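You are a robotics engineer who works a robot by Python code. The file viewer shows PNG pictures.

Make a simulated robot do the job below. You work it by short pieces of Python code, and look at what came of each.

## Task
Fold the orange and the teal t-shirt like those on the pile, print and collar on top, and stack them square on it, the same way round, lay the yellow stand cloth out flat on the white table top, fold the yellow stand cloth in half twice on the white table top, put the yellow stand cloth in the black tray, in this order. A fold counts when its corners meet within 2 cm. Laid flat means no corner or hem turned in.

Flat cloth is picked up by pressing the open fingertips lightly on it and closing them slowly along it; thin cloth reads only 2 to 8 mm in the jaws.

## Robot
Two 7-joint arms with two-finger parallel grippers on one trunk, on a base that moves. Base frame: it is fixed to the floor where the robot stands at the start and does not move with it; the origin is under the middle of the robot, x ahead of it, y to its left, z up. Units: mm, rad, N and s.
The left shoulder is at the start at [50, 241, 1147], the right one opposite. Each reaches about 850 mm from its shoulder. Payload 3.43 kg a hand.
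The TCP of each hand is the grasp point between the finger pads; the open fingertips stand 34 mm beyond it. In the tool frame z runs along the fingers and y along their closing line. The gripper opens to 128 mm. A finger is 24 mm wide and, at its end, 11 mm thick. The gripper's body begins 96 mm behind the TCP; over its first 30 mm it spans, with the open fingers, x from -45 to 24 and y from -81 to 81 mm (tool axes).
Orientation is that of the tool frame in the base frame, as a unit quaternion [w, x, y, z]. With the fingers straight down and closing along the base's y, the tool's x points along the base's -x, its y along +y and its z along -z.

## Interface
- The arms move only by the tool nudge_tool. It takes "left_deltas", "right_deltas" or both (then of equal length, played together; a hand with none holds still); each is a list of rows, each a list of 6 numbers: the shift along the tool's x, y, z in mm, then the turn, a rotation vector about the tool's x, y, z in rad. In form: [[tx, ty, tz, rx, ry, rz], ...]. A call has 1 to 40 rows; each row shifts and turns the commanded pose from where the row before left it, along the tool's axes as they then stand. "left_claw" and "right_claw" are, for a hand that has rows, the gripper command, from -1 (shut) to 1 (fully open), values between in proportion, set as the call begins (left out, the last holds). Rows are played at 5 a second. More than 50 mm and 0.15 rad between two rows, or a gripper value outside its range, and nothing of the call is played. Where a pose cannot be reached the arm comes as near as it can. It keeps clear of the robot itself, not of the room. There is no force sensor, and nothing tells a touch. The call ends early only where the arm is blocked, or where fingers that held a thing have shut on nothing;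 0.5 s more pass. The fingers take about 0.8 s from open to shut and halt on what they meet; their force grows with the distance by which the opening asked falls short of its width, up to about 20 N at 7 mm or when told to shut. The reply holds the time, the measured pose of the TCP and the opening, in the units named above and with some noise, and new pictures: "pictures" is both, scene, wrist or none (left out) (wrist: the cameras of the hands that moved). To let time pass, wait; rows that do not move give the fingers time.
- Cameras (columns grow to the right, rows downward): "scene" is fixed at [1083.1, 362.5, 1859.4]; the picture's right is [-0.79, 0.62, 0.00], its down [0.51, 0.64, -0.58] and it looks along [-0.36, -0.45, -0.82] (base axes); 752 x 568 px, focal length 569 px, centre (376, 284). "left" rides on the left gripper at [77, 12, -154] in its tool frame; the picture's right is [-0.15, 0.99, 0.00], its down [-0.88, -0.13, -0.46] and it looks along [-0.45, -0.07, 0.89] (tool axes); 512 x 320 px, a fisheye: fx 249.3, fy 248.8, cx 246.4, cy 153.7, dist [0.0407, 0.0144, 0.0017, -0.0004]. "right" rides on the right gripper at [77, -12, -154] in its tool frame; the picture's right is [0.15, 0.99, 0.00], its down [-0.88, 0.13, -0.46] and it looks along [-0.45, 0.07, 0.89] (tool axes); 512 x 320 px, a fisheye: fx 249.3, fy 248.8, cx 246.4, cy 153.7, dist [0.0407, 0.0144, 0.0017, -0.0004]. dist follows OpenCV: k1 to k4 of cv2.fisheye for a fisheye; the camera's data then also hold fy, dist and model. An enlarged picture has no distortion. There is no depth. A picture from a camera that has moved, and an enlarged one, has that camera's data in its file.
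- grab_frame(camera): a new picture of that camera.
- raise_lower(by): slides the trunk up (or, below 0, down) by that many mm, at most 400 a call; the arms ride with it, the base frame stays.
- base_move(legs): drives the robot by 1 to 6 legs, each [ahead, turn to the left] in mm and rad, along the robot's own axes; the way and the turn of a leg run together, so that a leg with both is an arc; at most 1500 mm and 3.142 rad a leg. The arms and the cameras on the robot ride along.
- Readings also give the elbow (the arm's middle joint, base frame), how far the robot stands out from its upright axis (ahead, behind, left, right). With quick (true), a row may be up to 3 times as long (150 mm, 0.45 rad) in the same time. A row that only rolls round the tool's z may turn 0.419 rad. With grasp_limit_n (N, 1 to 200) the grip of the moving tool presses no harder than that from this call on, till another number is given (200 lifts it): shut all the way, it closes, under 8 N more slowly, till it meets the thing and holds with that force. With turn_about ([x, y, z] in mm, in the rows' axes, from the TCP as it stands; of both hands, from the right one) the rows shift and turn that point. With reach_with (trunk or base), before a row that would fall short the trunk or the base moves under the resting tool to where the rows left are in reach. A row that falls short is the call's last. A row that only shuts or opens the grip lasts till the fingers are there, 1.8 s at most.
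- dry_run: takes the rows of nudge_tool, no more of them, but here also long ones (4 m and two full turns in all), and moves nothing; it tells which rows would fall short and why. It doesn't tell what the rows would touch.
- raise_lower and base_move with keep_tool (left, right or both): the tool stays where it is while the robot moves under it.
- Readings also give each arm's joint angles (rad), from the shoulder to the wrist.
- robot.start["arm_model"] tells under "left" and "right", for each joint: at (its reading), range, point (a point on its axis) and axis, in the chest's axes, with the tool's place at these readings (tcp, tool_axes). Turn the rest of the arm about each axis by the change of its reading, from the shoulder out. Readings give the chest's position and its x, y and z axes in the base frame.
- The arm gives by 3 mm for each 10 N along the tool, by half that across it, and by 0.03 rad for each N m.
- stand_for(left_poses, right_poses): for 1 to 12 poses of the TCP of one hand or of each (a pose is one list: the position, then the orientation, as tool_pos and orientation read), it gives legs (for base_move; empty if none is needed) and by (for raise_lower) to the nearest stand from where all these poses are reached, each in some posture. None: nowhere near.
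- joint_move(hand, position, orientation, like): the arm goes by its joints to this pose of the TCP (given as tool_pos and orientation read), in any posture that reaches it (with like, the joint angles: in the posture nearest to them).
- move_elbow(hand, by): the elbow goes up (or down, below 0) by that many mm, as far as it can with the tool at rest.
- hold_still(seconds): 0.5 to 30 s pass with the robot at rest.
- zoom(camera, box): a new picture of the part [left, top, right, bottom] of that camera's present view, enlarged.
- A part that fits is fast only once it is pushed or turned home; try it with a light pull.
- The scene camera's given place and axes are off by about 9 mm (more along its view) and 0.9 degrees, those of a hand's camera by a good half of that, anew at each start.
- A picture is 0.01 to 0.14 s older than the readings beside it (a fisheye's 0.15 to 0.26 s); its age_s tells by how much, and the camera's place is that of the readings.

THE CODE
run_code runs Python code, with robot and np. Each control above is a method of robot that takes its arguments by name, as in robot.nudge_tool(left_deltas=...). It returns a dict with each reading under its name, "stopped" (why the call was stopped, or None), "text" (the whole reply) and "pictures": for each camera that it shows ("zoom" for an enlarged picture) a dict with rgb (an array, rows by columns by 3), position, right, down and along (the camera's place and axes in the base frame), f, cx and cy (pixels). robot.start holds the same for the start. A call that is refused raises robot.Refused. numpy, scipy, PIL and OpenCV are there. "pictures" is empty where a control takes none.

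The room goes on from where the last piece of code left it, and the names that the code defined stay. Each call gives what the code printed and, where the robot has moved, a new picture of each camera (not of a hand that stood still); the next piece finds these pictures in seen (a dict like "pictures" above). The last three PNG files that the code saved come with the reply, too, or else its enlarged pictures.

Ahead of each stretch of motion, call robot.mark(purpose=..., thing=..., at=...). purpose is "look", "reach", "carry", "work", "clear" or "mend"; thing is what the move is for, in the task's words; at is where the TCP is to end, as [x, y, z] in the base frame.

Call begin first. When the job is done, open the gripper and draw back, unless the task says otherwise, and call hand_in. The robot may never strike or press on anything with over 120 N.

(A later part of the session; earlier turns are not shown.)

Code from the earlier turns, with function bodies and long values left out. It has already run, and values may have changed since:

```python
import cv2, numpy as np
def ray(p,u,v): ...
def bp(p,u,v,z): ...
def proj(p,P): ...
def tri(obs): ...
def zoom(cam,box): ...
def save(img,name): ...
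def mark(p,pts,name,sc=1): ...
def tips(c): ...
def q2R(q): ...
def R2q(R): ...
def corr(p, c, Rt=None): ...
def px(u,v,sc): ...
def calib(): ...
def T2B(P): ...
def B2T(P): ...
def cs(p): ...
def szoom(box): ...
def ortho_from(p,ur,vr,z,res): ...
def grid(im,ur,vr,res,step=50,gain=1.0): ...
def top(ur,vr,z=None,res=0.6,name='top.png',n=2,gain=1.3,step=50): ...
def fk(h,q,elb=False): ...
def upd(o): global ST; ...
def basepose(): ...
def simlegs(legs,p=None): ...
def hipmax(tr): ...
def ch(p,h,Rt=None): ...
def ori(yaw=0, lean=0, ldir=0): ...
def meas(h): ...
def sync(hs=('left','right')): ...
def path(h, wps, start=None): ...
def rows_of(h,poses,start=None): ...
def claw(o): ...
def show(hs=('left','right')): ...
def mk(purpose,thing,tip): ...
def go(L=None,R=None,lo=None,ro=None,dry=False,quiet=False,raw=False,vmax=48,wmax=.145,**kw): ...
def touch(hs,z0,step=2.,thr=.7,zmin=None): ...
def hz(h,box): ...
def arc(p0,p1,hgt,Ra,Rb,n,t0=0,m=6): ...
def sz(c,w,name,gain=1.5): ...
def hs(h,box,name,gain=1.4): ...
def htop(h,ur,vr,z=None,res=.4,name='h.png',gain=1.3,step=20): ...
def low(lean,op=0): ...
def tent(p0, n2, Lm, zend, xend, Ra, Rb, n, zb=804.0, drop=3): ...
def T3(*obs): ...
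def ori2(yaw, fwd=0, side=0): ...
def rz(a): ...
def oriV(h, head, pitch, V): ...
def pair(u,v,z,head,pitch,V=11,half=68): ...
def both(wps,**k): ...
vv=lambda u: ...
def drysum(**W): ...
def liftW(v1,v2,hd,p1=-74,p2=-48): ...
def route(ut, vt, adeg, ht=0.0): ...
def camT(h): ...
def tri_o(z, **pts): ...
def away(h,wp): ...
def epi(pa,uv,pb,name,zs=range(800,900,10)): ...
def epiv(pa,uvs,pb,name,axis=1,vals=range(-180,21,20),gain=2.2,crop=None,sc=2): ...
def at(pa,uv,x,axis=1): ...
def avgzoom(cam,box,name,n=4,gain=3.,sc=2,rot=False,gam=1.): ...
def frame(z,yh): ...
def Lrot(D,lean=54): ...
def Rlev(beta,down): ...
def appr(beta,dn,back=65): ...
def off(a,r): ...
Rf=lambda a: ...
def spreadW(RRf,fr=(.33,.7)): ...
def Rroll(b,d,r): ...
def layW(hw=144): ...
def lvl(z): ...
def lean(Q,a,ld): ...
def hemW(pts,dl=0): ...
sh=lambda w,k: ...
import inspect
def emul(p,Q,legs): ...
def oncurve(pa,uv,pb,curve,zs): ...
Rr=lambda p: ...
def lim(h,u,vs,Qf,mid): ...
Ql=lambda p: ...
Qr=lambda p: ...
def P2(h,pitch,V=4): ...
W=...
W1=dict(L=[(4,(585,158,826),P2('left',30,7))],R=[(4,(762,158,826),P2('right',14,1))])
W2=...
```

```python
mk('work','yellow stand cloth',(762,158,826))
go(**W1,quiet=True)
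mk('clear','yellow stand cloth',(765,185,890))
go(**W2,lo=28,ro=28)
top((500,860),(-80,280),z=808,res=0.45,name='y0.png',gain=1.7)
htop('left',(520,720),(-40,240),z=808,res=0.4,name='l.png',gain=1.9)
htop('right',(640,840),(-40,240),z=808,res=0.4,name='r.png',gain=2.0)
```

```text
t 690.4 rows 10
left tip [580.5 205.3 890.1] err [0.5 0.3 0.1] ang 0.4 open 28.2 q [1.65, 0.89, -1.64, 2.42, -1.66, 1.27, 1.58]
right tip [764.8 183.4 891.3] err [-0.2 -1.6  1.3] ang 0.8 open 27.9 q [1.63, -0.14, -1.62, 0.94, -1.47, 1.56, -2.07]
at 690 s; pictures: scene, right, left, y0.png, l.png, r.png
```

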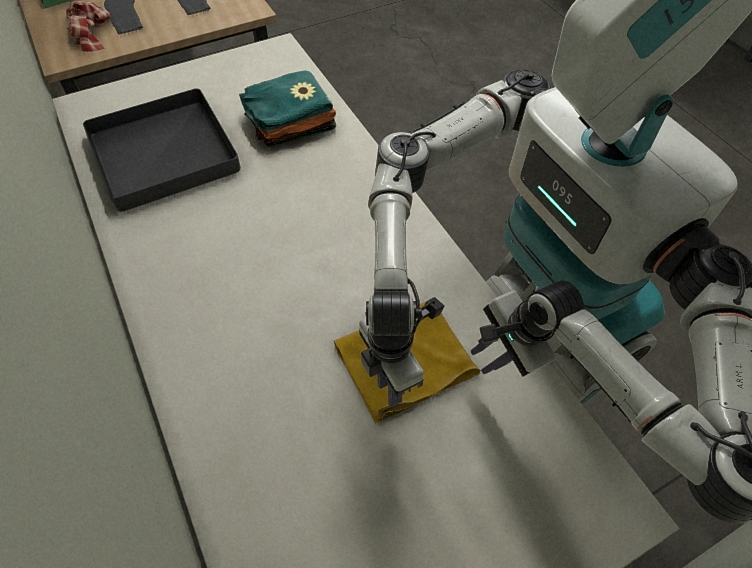

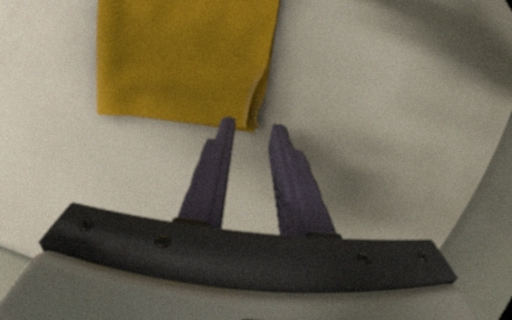

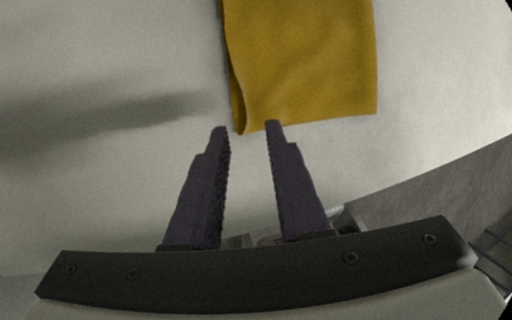

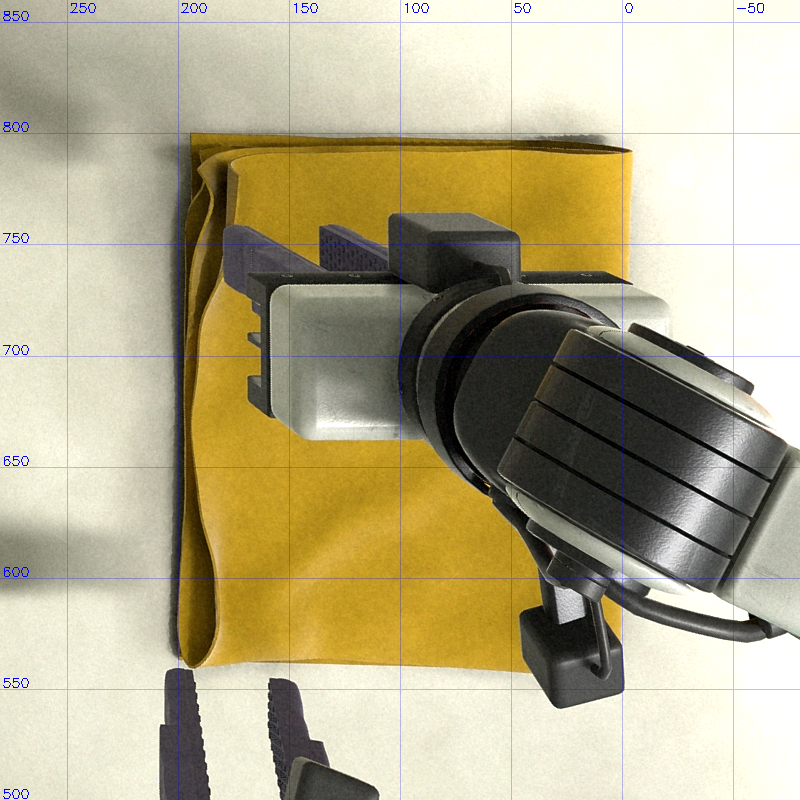

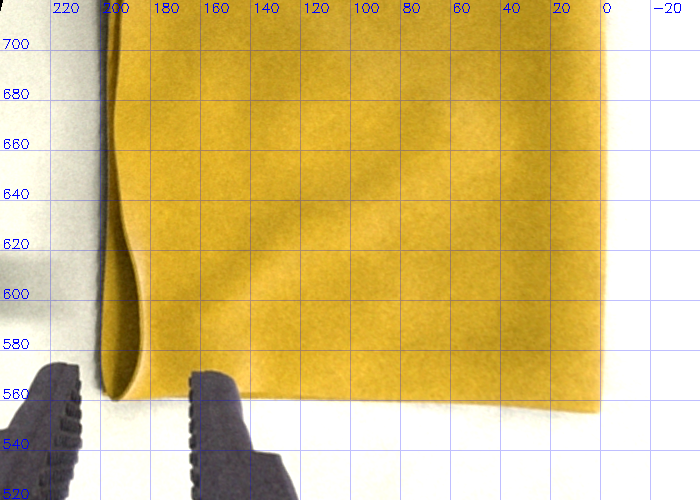

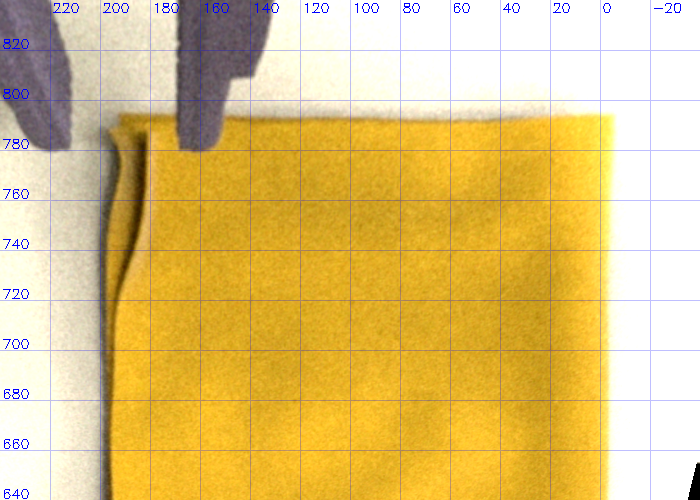

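```python
A=sz([775,185,815],50,'a.png',gain=2.0)
C=hs('right',[228,70,288,140],'r.png',gain=2.1)
A2=sz([585,190,812],55,'a2.png',gain=2.0)
```

```text
at 690 s; pictures: a.png, r.png, a2.png
```

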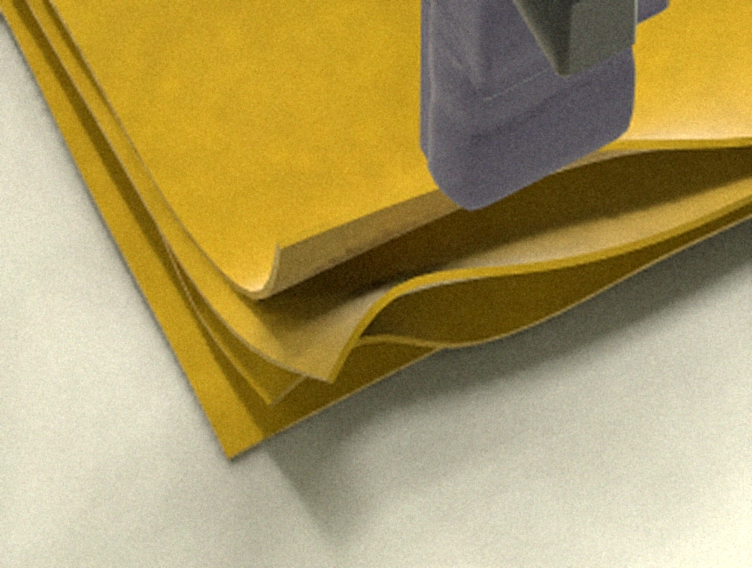

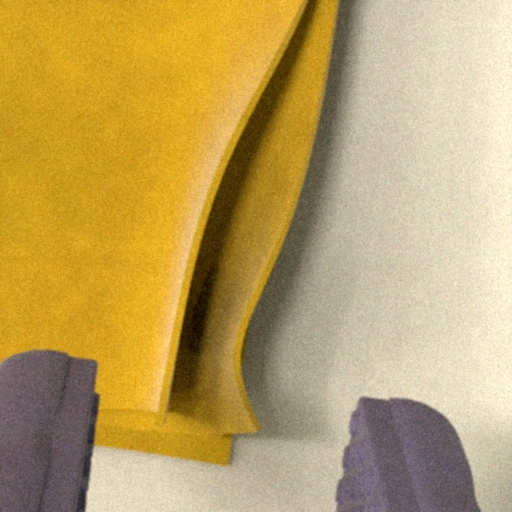

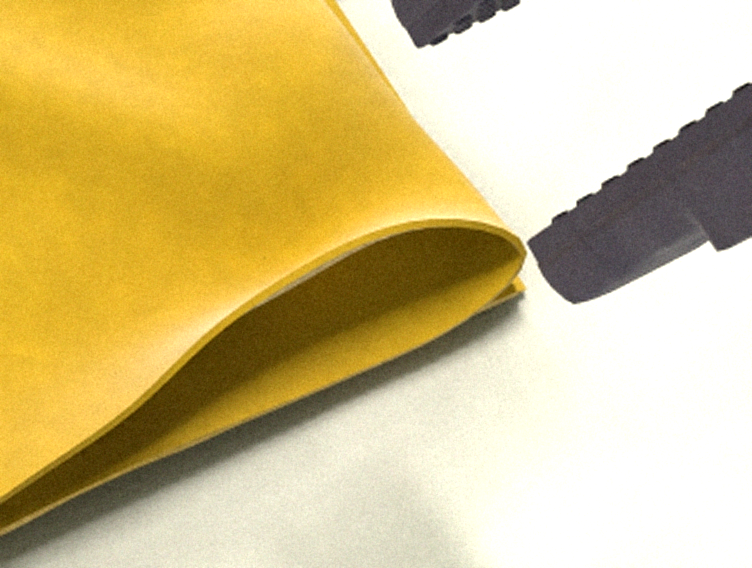

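```python
D_=T3((A,279,246),(C,163,423));B_=T3((A,330,380),(C,258,431));C_=T3((A,231,459),(C,229,464))
print('D',D_,'\nB',B_,'\nC',C_,'\nA',at(A,(273,402),808,2))
print('crease',at(A,(258,297),815,2), 'kink B',T3((A,398,285),(C,238,365)))
```

```text
D (array([784.1, 179.4, 824.4]), [np.float64(1.0), np.float64(1.0)]) 
B (array([785.6, 195.3, 817.5]), [np.float64(0.6), np.float64(0.6)]) 
C (array([798.2, 193.1, 800.6]), [np.float64(0.7), np.float64(0.7)]) 
A [791.7 190.8 808. ]
crease [788.2 179.9 815. ] kink B (array([773.2, 190. , 823.2]), [np.float64(0.4), np.float64(0.4)])
at 690 s; pictures: none, as the robot has not moved
```

```python
QRs=P2('right',-6,1);QLs=P2('left',-4,5)
W=dict(L=[(6,(592,163,840),QLs),(9,(591,168,824),None),(14,(588,186,807.5),None),(18,None,None),(23,(588,186,870),None)],
       R=[(6,(769,155,835),QRs),(9,(770,160,814),None),(13,(774,182,810),None),(15,(776,188,807),None),(18,None,None),(23,(776,186,870),None)])
s=drysum(**W);print(s)
if 'every' in s:
    mk('work','yellow stand cloth',(776,188,807))
    go(**W,lo=0,ro=0)
    A=sz([775,185,815],50,'a.png',gain=2.0)
    C=hs('right',[215,70,295,150],'r.png',gain=2.1)
    top((500,860),(-80,280),z=808,res=0.45,name='y0.png',gain=1.7)
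```

```text
every row is in reach
t 695.5 rows 23
left tip [588.1 185.9 869.2] err [ 0.1 -0.1 -0.8] ang 0.4 open 0.0 q [1.69, 0.46, -1.72, 2.19, -1.61, 1.51, 1.73]
right tip [776.3 183.8 871. ] err [ 0.3 -2.2  1. ] ang 0.5 open 0.0 q [1.58, -0.07, -1.62, 0.98, -1.47, 1.45, -2.1]
at 695 s; pictures: scene, right, left, a.png, r.png, y0.png
```

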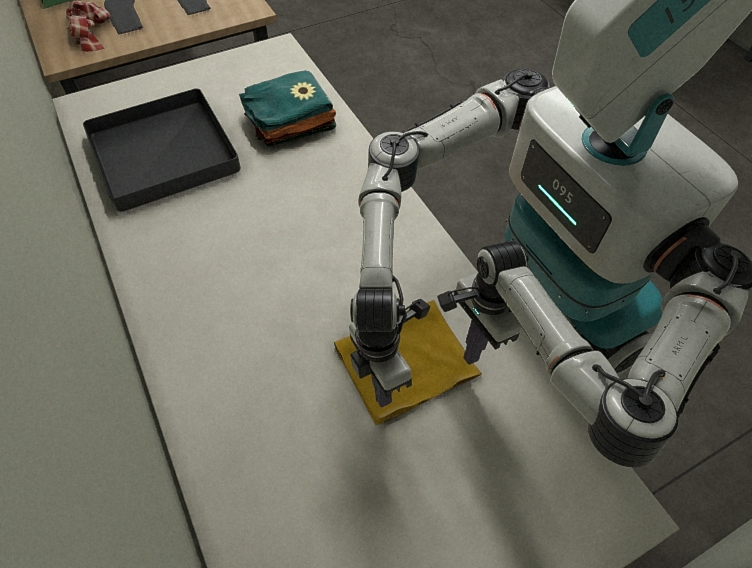

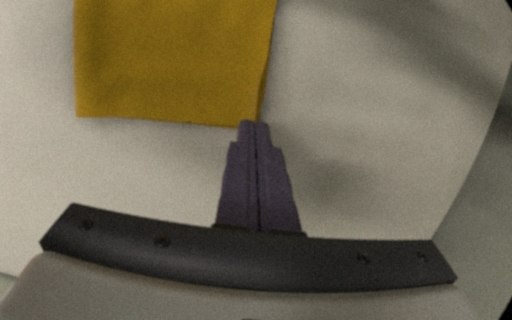

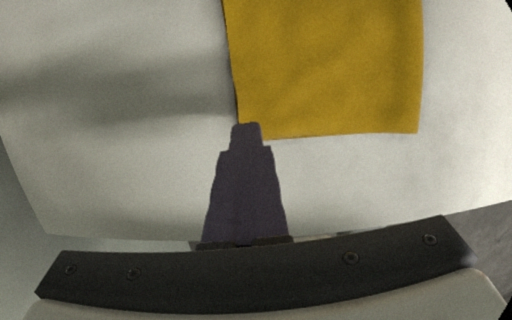

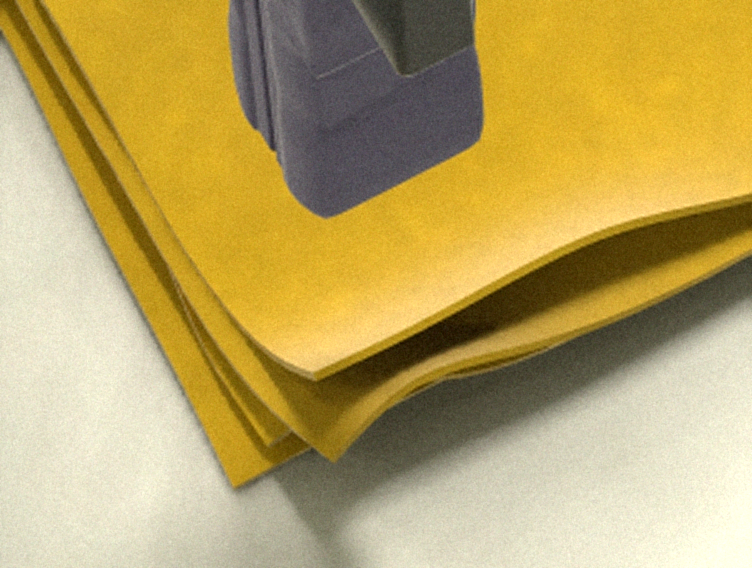

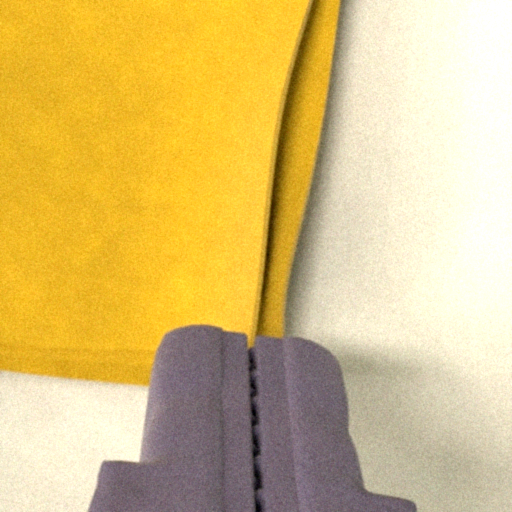

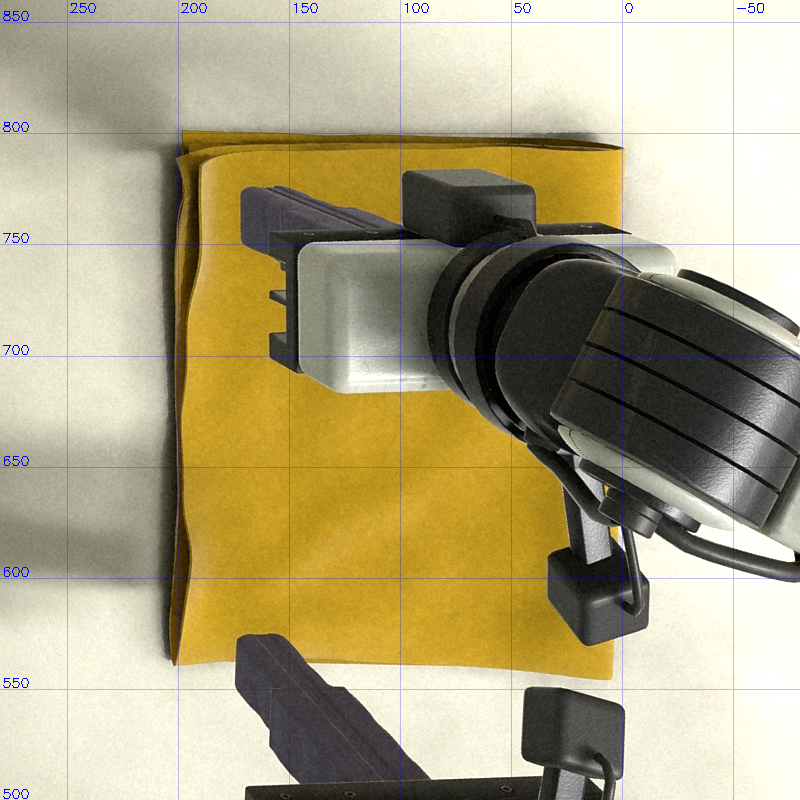

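```python
mk('look','yellow stand cloth',(776,186,870))
go(L=[(1,None,None)],R=[(1,None,None)],lo=44,ro=44,quiet=True)
A=sz([780,192,812],36,'a.png',gain=2.0)
C=hs('right',[232,100,277,145],'r.png',gain=2.1)
```

```text
at 696 s; pictures: scene, right, left, a.png, r.png
```

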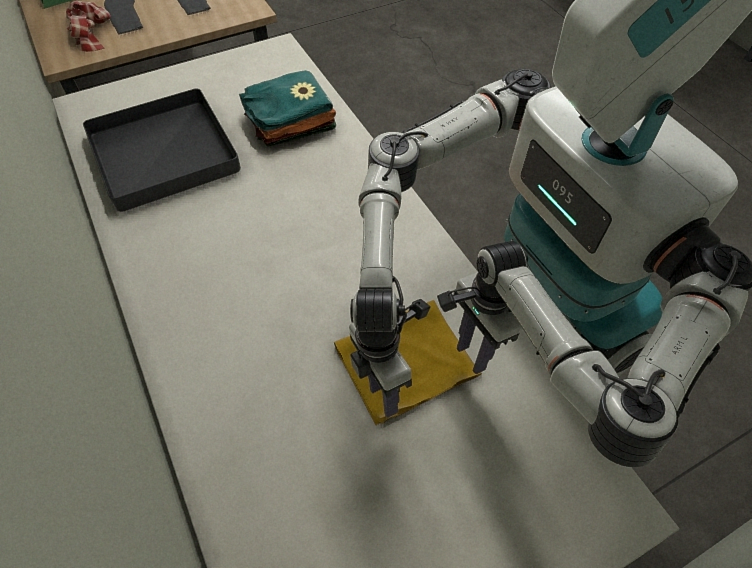

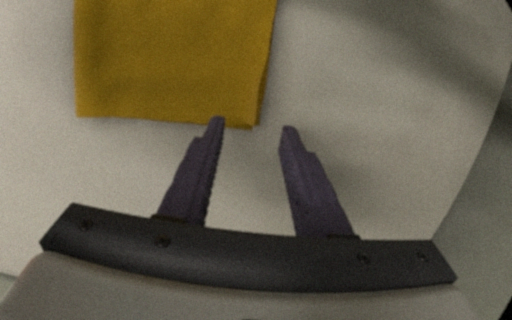

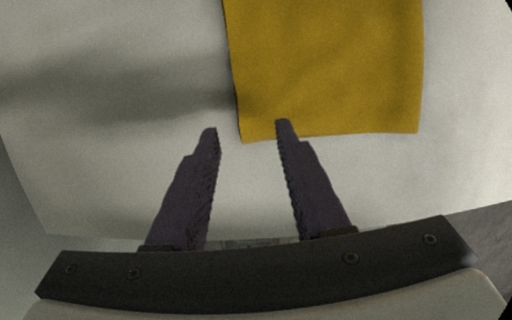

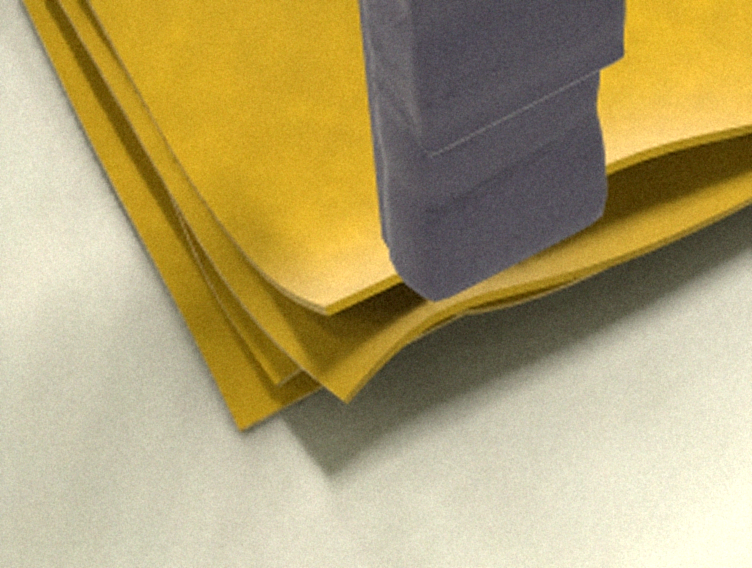

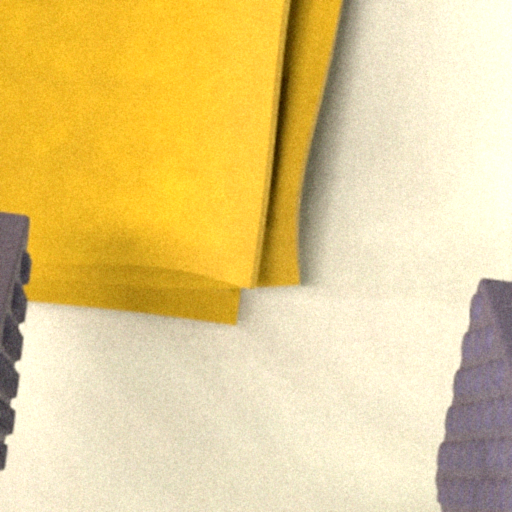

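```python
D_=T3((A,328,312),(C,250,288));B_=T3((A,347,402),(C,300,284));C_=T3((A,241,429),(C,236,324))
print('D',D_,'\nB',B_,'\nC',C_,'\nA',at(A,(281,385),806,2))
for n,P in (('D',D_),('B',B_)): print(n,np.linalg.norm(P[0]-C_[0]),np.linalg.norm((P[0]-C_[0])[:2]))
```

```text
D (array([787.6, 193.9, 818.4]), [np.float64(0.2), np.float64(0.2)]) 
B (array([789.2, 202.1, 810.5]), [np.float64(0.1), np.float64(0.1)]) 
C (array([799.8, 195.9, 800.4]), [np.float64(0.0), np.float64(0.0)]) 
A [794.1 195.2 806. ]
D 21.88862126113988 12.354907037770321
B 15.921366278810687 12.279873530188402
at 696 s; pictures: none, as the robot has not moved
```

```python
QRs=P2('right',-4,0);QLs=P2('left',-2,20)
W=dict(L=[(5,(584,182,830),QLs),(8,(584,182,810),None),(26,None,None),(30,(584,182,870),P2('left',-2,12))],
       R=[(6,(732,178,835),QRs),(9,(731,186,812),None),(10,(732,187,807.3),None),(19,(779,188,807),None),(21,(780,188,805.8),None),(26,None,None),(30,(778,184,870),None)])
s=drysum(**W);print(s)
if 'every' in s:
    mk('work','yellow stand cloth',(780,188,807))
    n1=dict(L=W['L'][:3],R=W['R'][:-1])
    go(**n1,lo=0,ro=0)
    go(L=[(4,*W['L'][-1][1:])],R=[(4,*W['R'][-1][1:])],lo=44,ro=44) if False else None
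    A=sz([780,192,812],50,'a.png',gain=2.0)
    top((500,860),(-80,280),z=808,res=0.45,name='y0.png',gain=1.7)
```

```text
every row is in reach
t 701.5 rows 26
left tip [584.1 182.  810. ] err [ 0.1 -0.  -0. ] ang 0.2 open 0.0 q [1.59, 0.37, -1.94, 2.37, -2.12, 1.5, 2.08]
right tip [779.5 186.6 807.7] err [-0.5 -1.4  1.9] ang 0.6 open 0.0 q [1.48, -0.13, -1.68, 0.89, -1.53, 1.37, -2.12]
at 702 s; pictures: scene, right, left, a.png, y0.png
```

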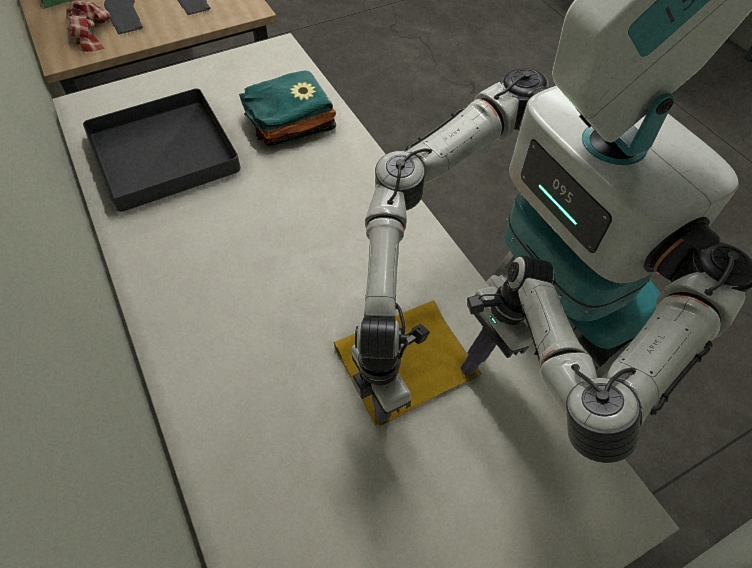

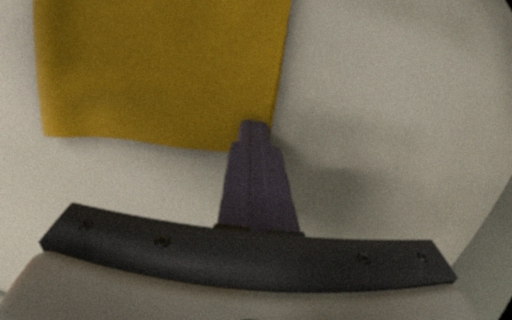

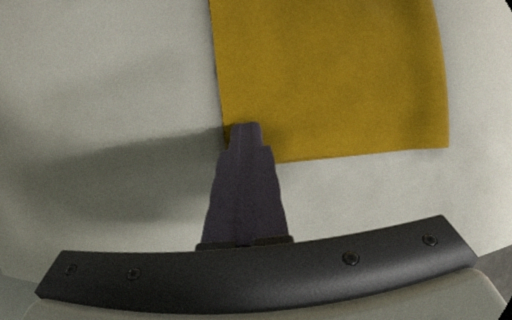

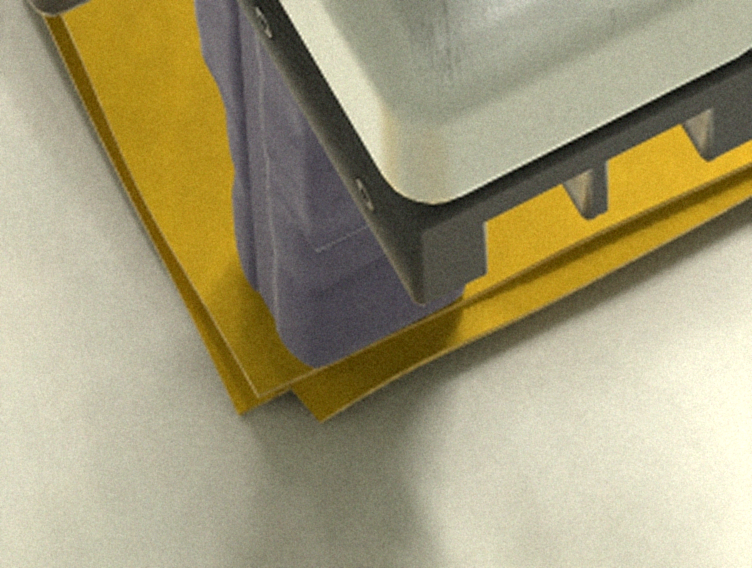

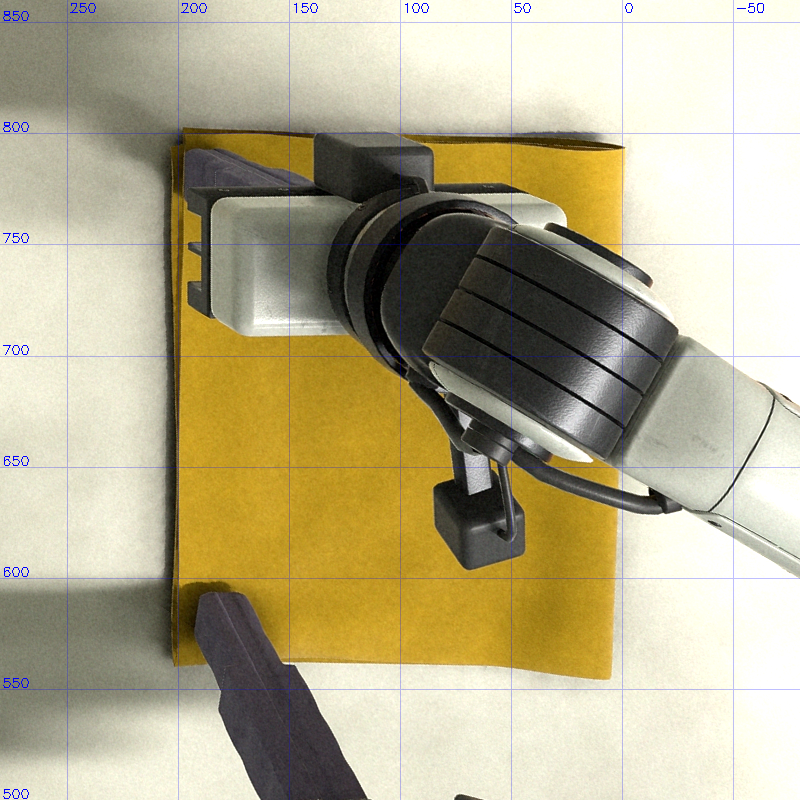

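```python
mk('clear','yellow stand cloth',(778,165,875))
go(L=[(3,(584,182,830),None)],R=[(3,(780,187,830),None)],quiet=True)
go(L=[(4,(584,165,875),P2('left',-2,12))],R=[(4,(778,165,875),None)],lo=46,ro=46)
upd(robot.hold_still(seconds=1.0));sync(['left','right'])
A=sz([785,192,812],36,'a.png',gain=2.0)
C=hs('right',[250,100,295,145],'r.png',gain=2.1)
top((500,860),(-80,280),z=808,res=0.45,name='y0.png',gain=1.7)
```

```text
t 703.9 rows 4
left tip [584.4 164.8 874.3] err [ 0.4 -0.2 -0.7] ang 0.3 open 46.2 q [1.7, 0.39, -1.72, 2.28, -1.73, 1.52, 1.89]
right tip [778.  162.8 876.4] err [-0.  -2.2  1.4] ang 0.6 open 46.2 q [1.59, -0.02, -1.62, 1.05, -1.48, 1.47, -2.08]
at 705 s; pictures: scene, right, left, a.png, r.png, y0.png
```

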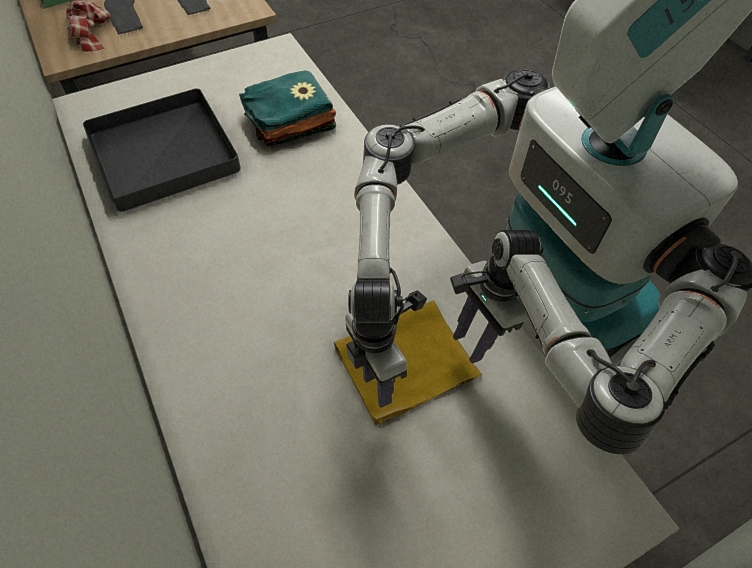

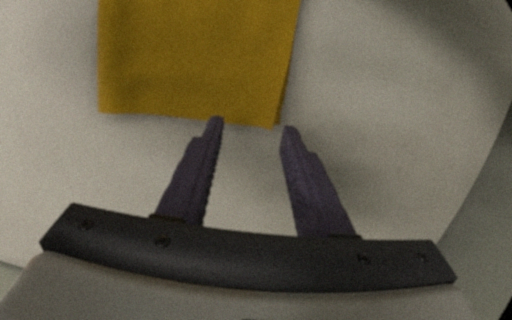

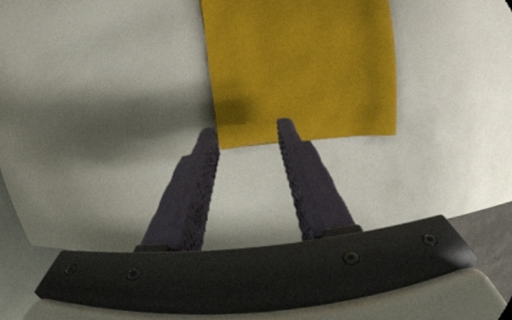

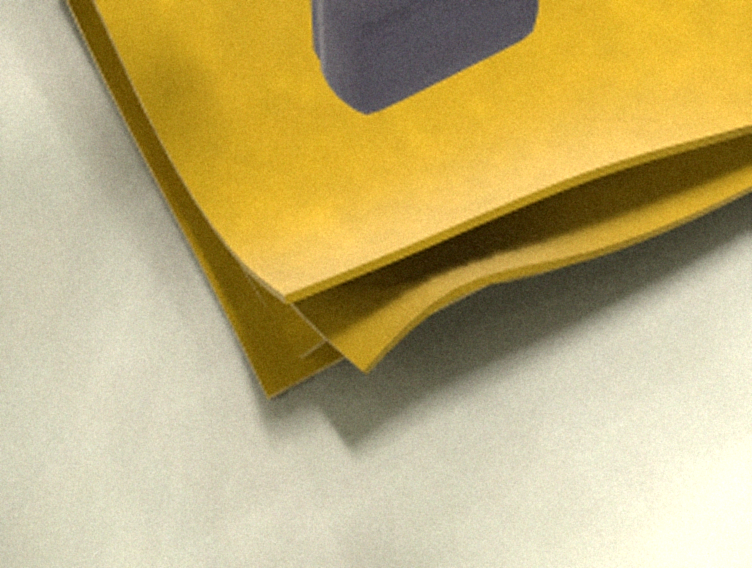

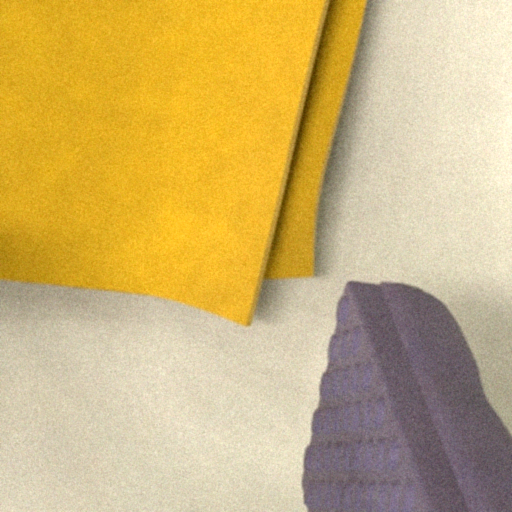

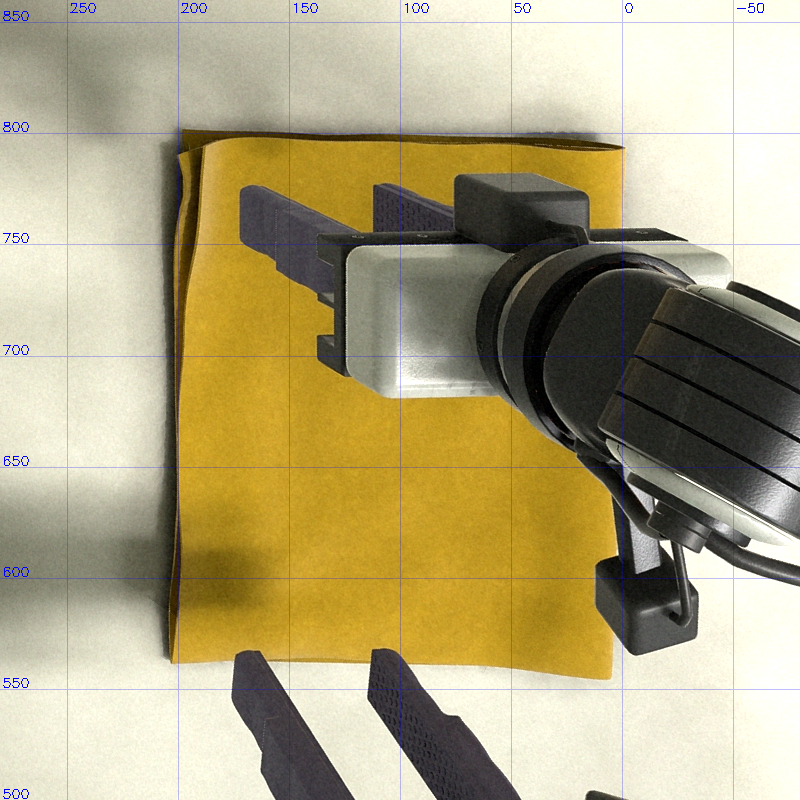

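```python
D_=T3((A,288,299),(C,248,325));B_=T3((A,367,372),(C,314,275));C_=at(A,(269,398),800.6,2);A_=at(A,(303,357),805,2)
print('D',D_,'\nB',B_,'\nC',C_,'\nA',A_)
for n,P in (('D',D_),('B',B_)): print(n,np.linalg.norm(P[0]-C_),np.linalg.norm((P[0]-C_)[:2]))
```

```text
D (array([795.9, 192. , 817.9]), [np.float64(0.1), np.float64(0.1)]) 
B (array([790.3, 201.7, 810.3]), [np.float64(0.1), np.float64(0.1)]) 
C [800.3 195.9 800.6] 
A [795.2 194.7 805. ]
D 18.22931836775462 5.846509613587077
B 15.0771046527989 11.574796182962038
at 705 s; pictures: none, as the robot has not moved
```

```python
W=dict(L=[(7,(590,24,850),P2('left',-3,6))],R=[(7,(764,22,850),P2('right',-4,3))])
s=drysum(**W);print(s)
if 'every' in s:
    mk('reach','yellow stand cloth',(764,22,850))
    go(**W)
    htop('left',(530,650),(-40,80),z=808,res=0.24,name='l.png',gain=1.9)
    htop('right',(700,820),(-40,80),z=808,res=0.24,name='r.png',gain=2.0)
    A=sz([785,15,810],50,'a.png',gain=2.0)
```

```text
every row is in reach
t 706.7 rows 7
left tip [589.8  24.4 849.9] err [-0.2  0.4 -0.1] ang 0.2 open 46.2 q [1.61, -0.07, -1.7, 1.75, -1.64, 1.51, 1.83]
right tip [764.   22.5 849.3] err [ 0.   0.5 -0.7] ang 0.4 open 46.2 q [1.56, 0.4, -1.64, 1.4, -1.49, 1.46, -2.15]
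at 707 s; pictures: scene, right, left, l.png, r.png, a.png
```

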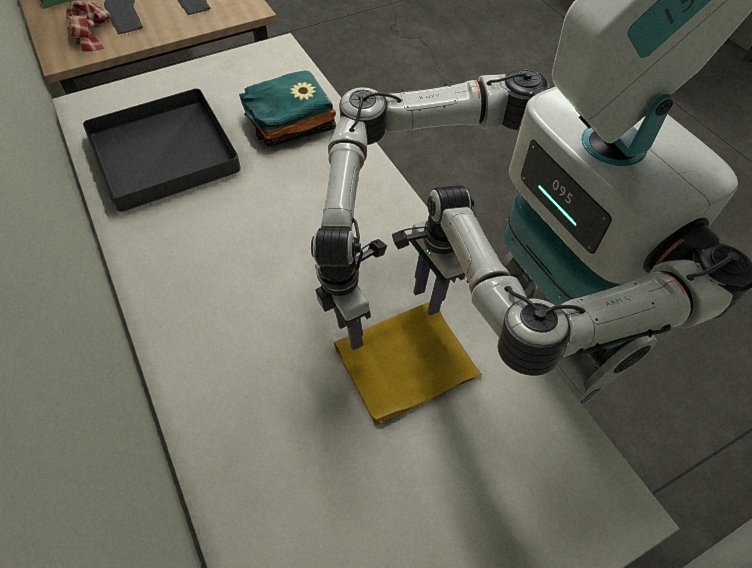

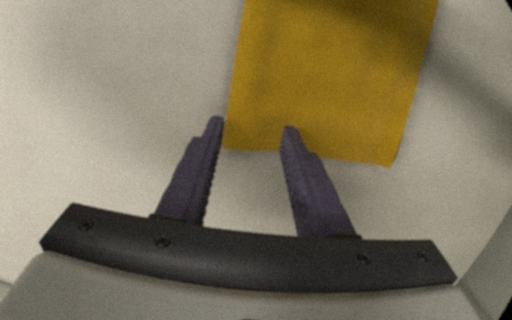

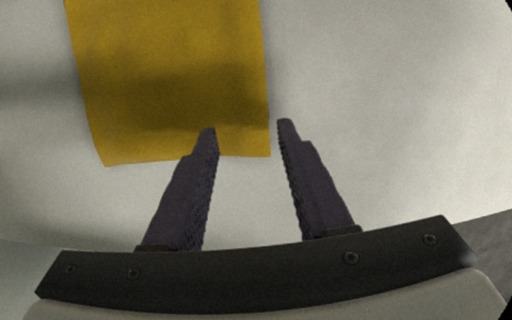

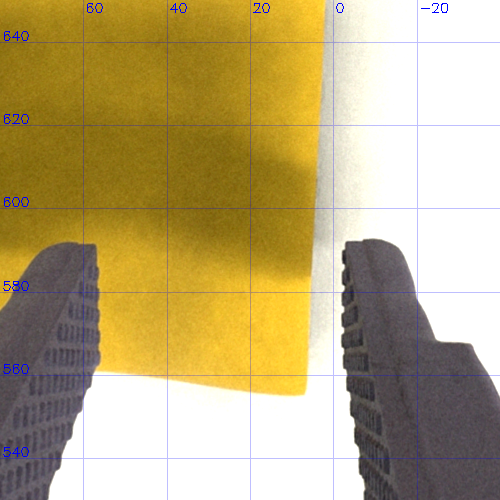

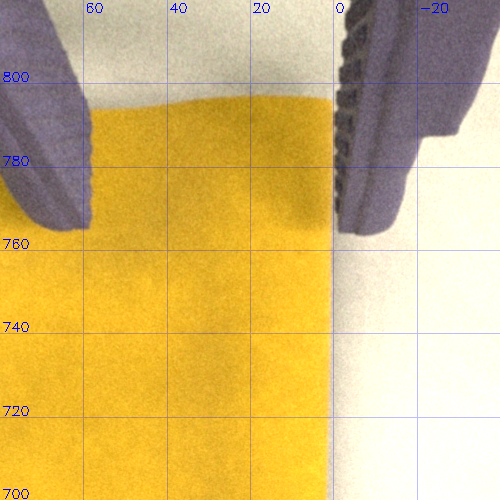

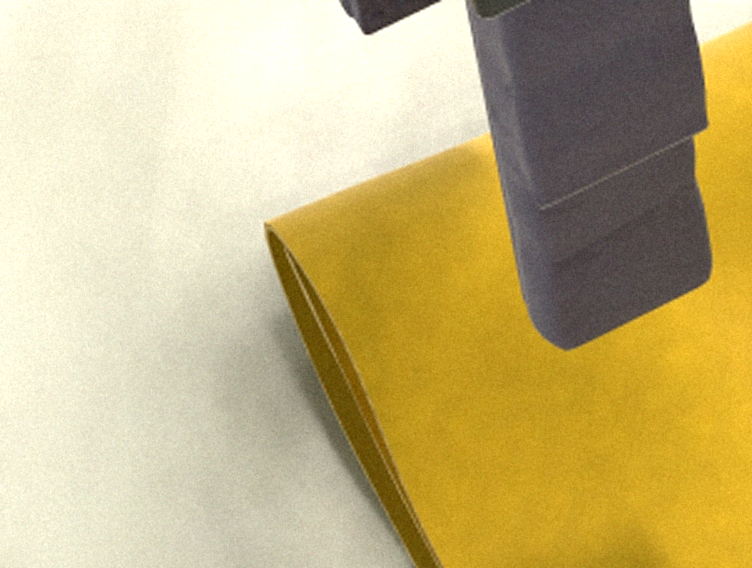

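```python
mk('reach','yellow stand cloth',(764,21,805))
go(L=[(5,(590,25.5,805.3),None)],R=[(5,(764,21,804.8),None)])
go(L=[(7,None,None)],R=[(7,None,None)],lo=0,ro=0,grasp_limit_n=7.5)
Lz=hs('left',[185,60,315,180],'l.png',gain=1.9)
C=hs('right',[190,60,320,180],'r.png',gain=2.0)
A=sz([690,80,810],190,'a.png',gain=1.8)
```

```text
t 708.1 rows 5
left tip [590.   25.8 805.5] err [0.  0.3 0.2] ang 0.3 open 46.2 q [1.54, -0.08, -1.78, 1.74, -1.73, 1.45, 1.84]
right tip [764.4  21.5 805.2] err [0.4 0.5 0.4] ang 0.4 open 46.2 q [1.5, 0.39, -1.7, 1.38, -1.52, 1.37, -2.17]
t 712.4 rows 7
left tip [589.5  25.7 805.6] err [-0.5  0.2  0.3] ang 0.4 open 15.0 q [1.54, -0.08, -1.78, 1.73, -1.72, 1.45, 1.84]
right tip [764.3  20.9 805.9] err [ 0.3 -0.1  1.1] ang 0.4 open 14.6 q [1.5, 0.39, -1.7, 1.38, -1.52, 1.37, -2.15]
at 712 s; pictures: scene, right, left, l.png, r.png, a.png
```

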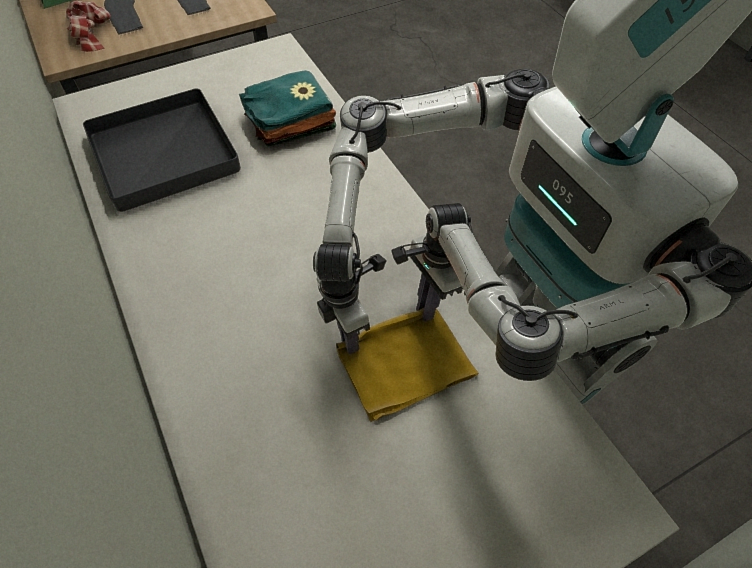

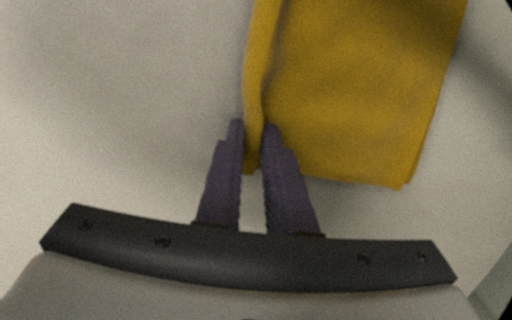

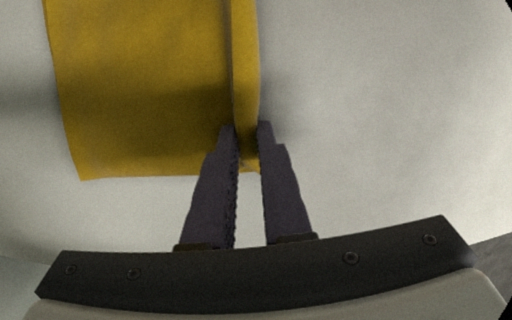

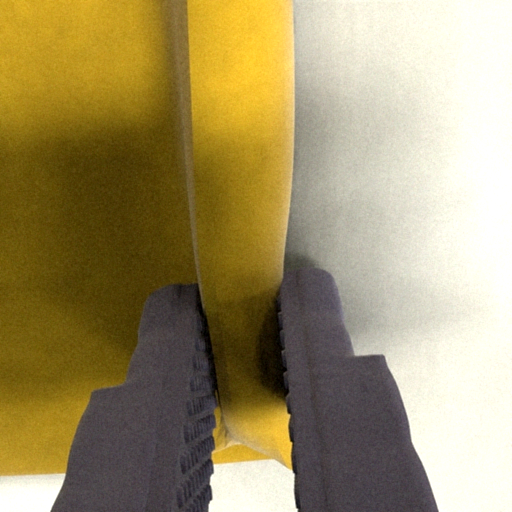

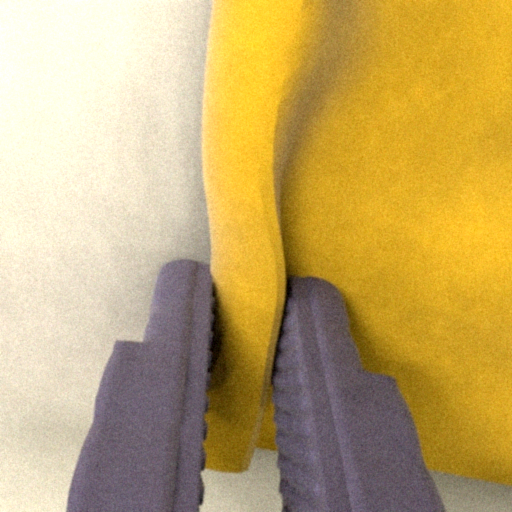

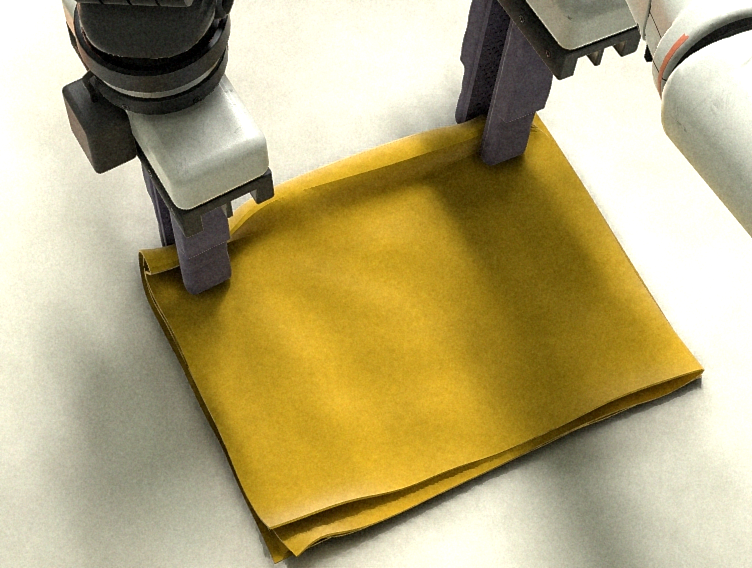

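```python
mk('carry','yellow stand cloth',(764,45,930))
go(L=[(3,None,None),(4,(590,25.5,808),None),(10,(590,45,920),P2('left',0,6))],R=[(3,None,None),(4,(764,21,808),None),(10,(764,43,920),P2('right',0,3))],lo=0,ro=0,grasp_limit_n=15)
Lz=hs('left',[145,30,345,190],'l.png',gain=1.9)
C=hs('right',[170,30,370,190],'r.png',gain=2.0)
A=sz([700,80,860],190,'a.png',gain=1.8)
```

```text
t 715.1 rows 10
left tip [589.2  45.3 919.5] err [-0.8  0.3 -0.5] ang 0.5 open 13.9 q [1.71, 0.05, -1.56, 1.87, -1.53, 1.58, 1.82]
right tip [764.5  43.1 920. ] err [ 0.5  0.1 -0. ] ang 0.3 open 13.3 q [1.69, 0.28, -1.62, 1.32, -1.41, 1.61, -2.11]
at 715 s; pictures: scene, right, left, l.png, r.png, a.png
```

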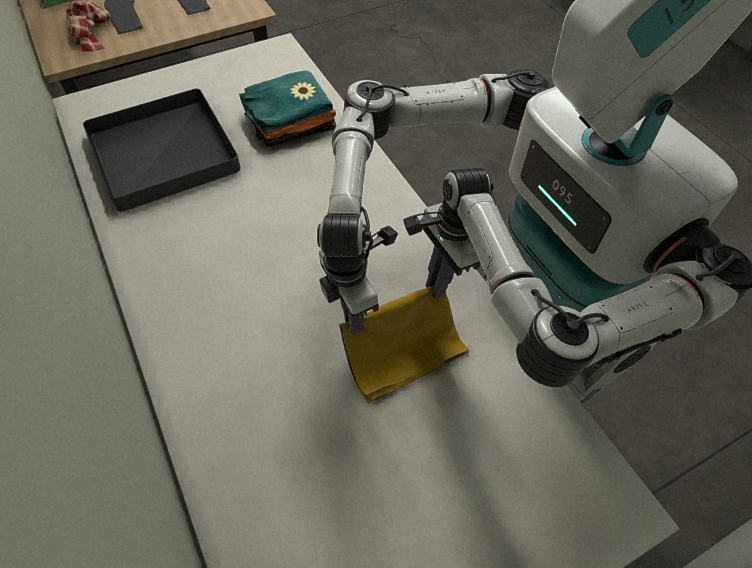

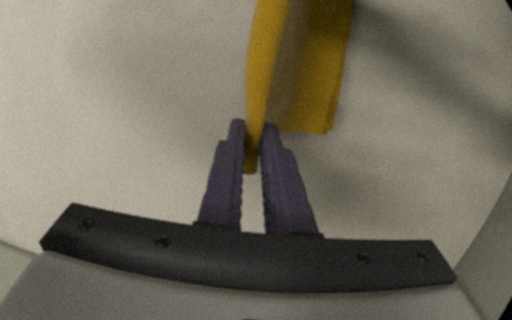

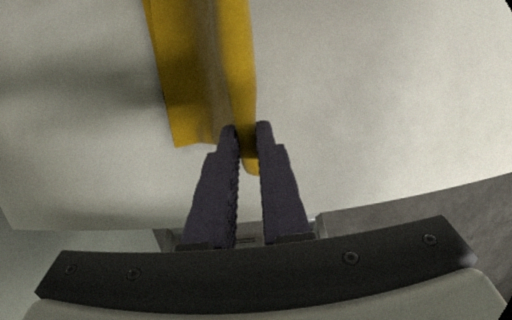

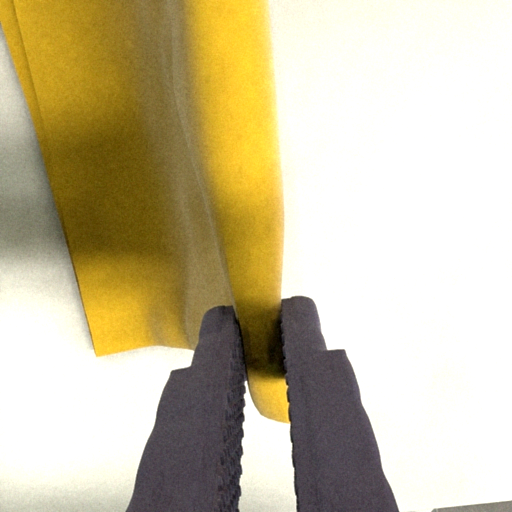

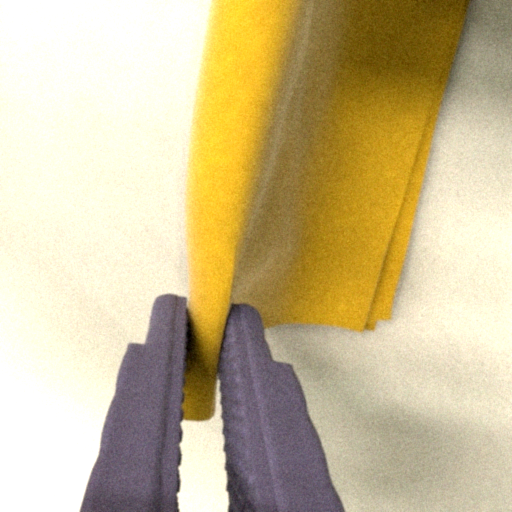

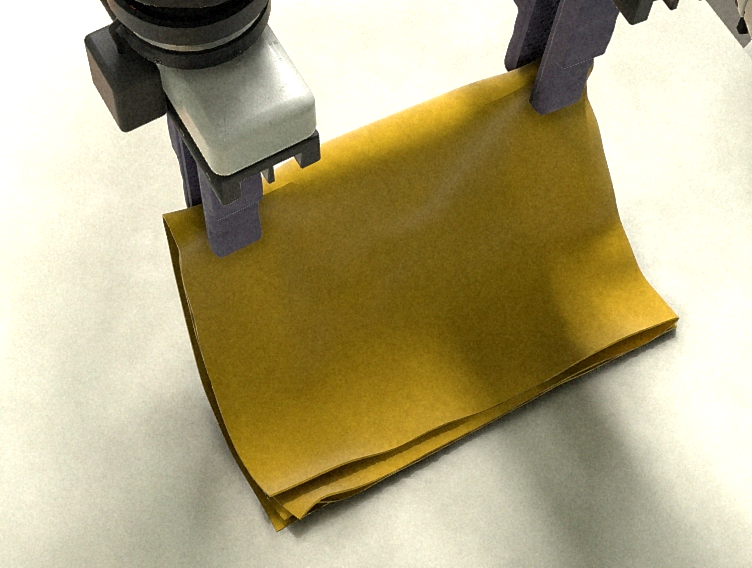

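```python
W=both([(6,678,75,1020,88,0),(13,690,100,1110,45,-12),(20,720,104,1160,0,-30)],V=4.5,half=87)
s=drysum(**W);print(s)
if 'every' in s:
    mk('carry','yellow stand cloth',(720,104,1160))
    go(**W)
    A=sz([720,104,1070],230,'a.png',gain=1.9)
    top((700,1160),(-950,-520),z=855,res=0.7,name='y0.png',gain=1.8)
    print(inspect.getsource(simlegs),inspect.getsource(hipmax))
```

```text
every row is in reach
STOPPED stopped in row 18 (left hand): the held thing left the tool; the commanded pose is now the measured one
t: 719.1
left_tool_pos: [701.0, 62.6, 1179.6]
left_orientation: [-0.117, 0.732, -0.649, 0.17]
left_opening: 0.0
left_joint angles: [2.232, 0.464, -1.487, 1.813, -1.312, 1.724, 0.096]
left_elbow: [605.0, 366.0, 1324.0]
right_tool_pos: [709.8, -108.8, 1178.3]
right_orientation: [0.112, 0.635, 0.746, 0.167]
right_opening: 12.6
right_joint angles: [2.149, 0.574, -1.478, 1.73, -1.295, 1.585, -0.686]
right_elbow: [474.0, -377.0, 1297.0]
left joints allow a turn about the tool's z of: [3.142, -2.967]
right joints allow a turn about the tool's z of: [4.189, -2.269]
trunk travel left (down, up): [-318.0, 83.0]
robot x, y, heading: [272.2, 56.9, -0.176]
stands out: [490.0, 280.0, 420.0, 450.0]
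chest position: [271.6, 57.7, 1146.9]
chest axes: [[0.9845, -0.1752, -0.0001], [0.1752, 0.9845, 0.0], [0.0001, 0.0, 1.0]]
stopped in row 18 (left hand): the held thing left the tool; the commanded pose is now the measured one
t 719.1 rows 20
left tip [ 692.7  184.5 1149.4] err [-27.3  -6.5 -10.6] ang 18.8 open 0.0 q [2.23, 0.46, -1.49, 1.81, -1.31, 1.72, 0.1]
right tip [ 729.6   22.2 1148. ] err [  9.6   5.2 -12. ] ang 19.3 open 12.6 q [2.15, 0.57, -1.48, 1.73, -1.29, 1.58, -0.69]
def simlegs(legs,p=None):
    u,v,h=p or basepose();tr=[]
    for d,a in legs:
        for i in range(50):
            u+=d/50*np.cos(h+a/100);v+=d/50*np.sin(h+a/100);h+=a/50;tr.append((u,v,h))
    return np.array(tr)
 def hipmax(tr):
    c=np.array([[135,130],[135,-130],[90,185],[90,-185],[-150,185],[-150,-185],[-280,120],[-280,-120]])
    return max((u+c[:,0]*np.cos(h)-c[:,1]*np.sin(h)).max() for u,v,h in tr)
at 720 s; pictures: scene, right, left, a.png, y0.png
```

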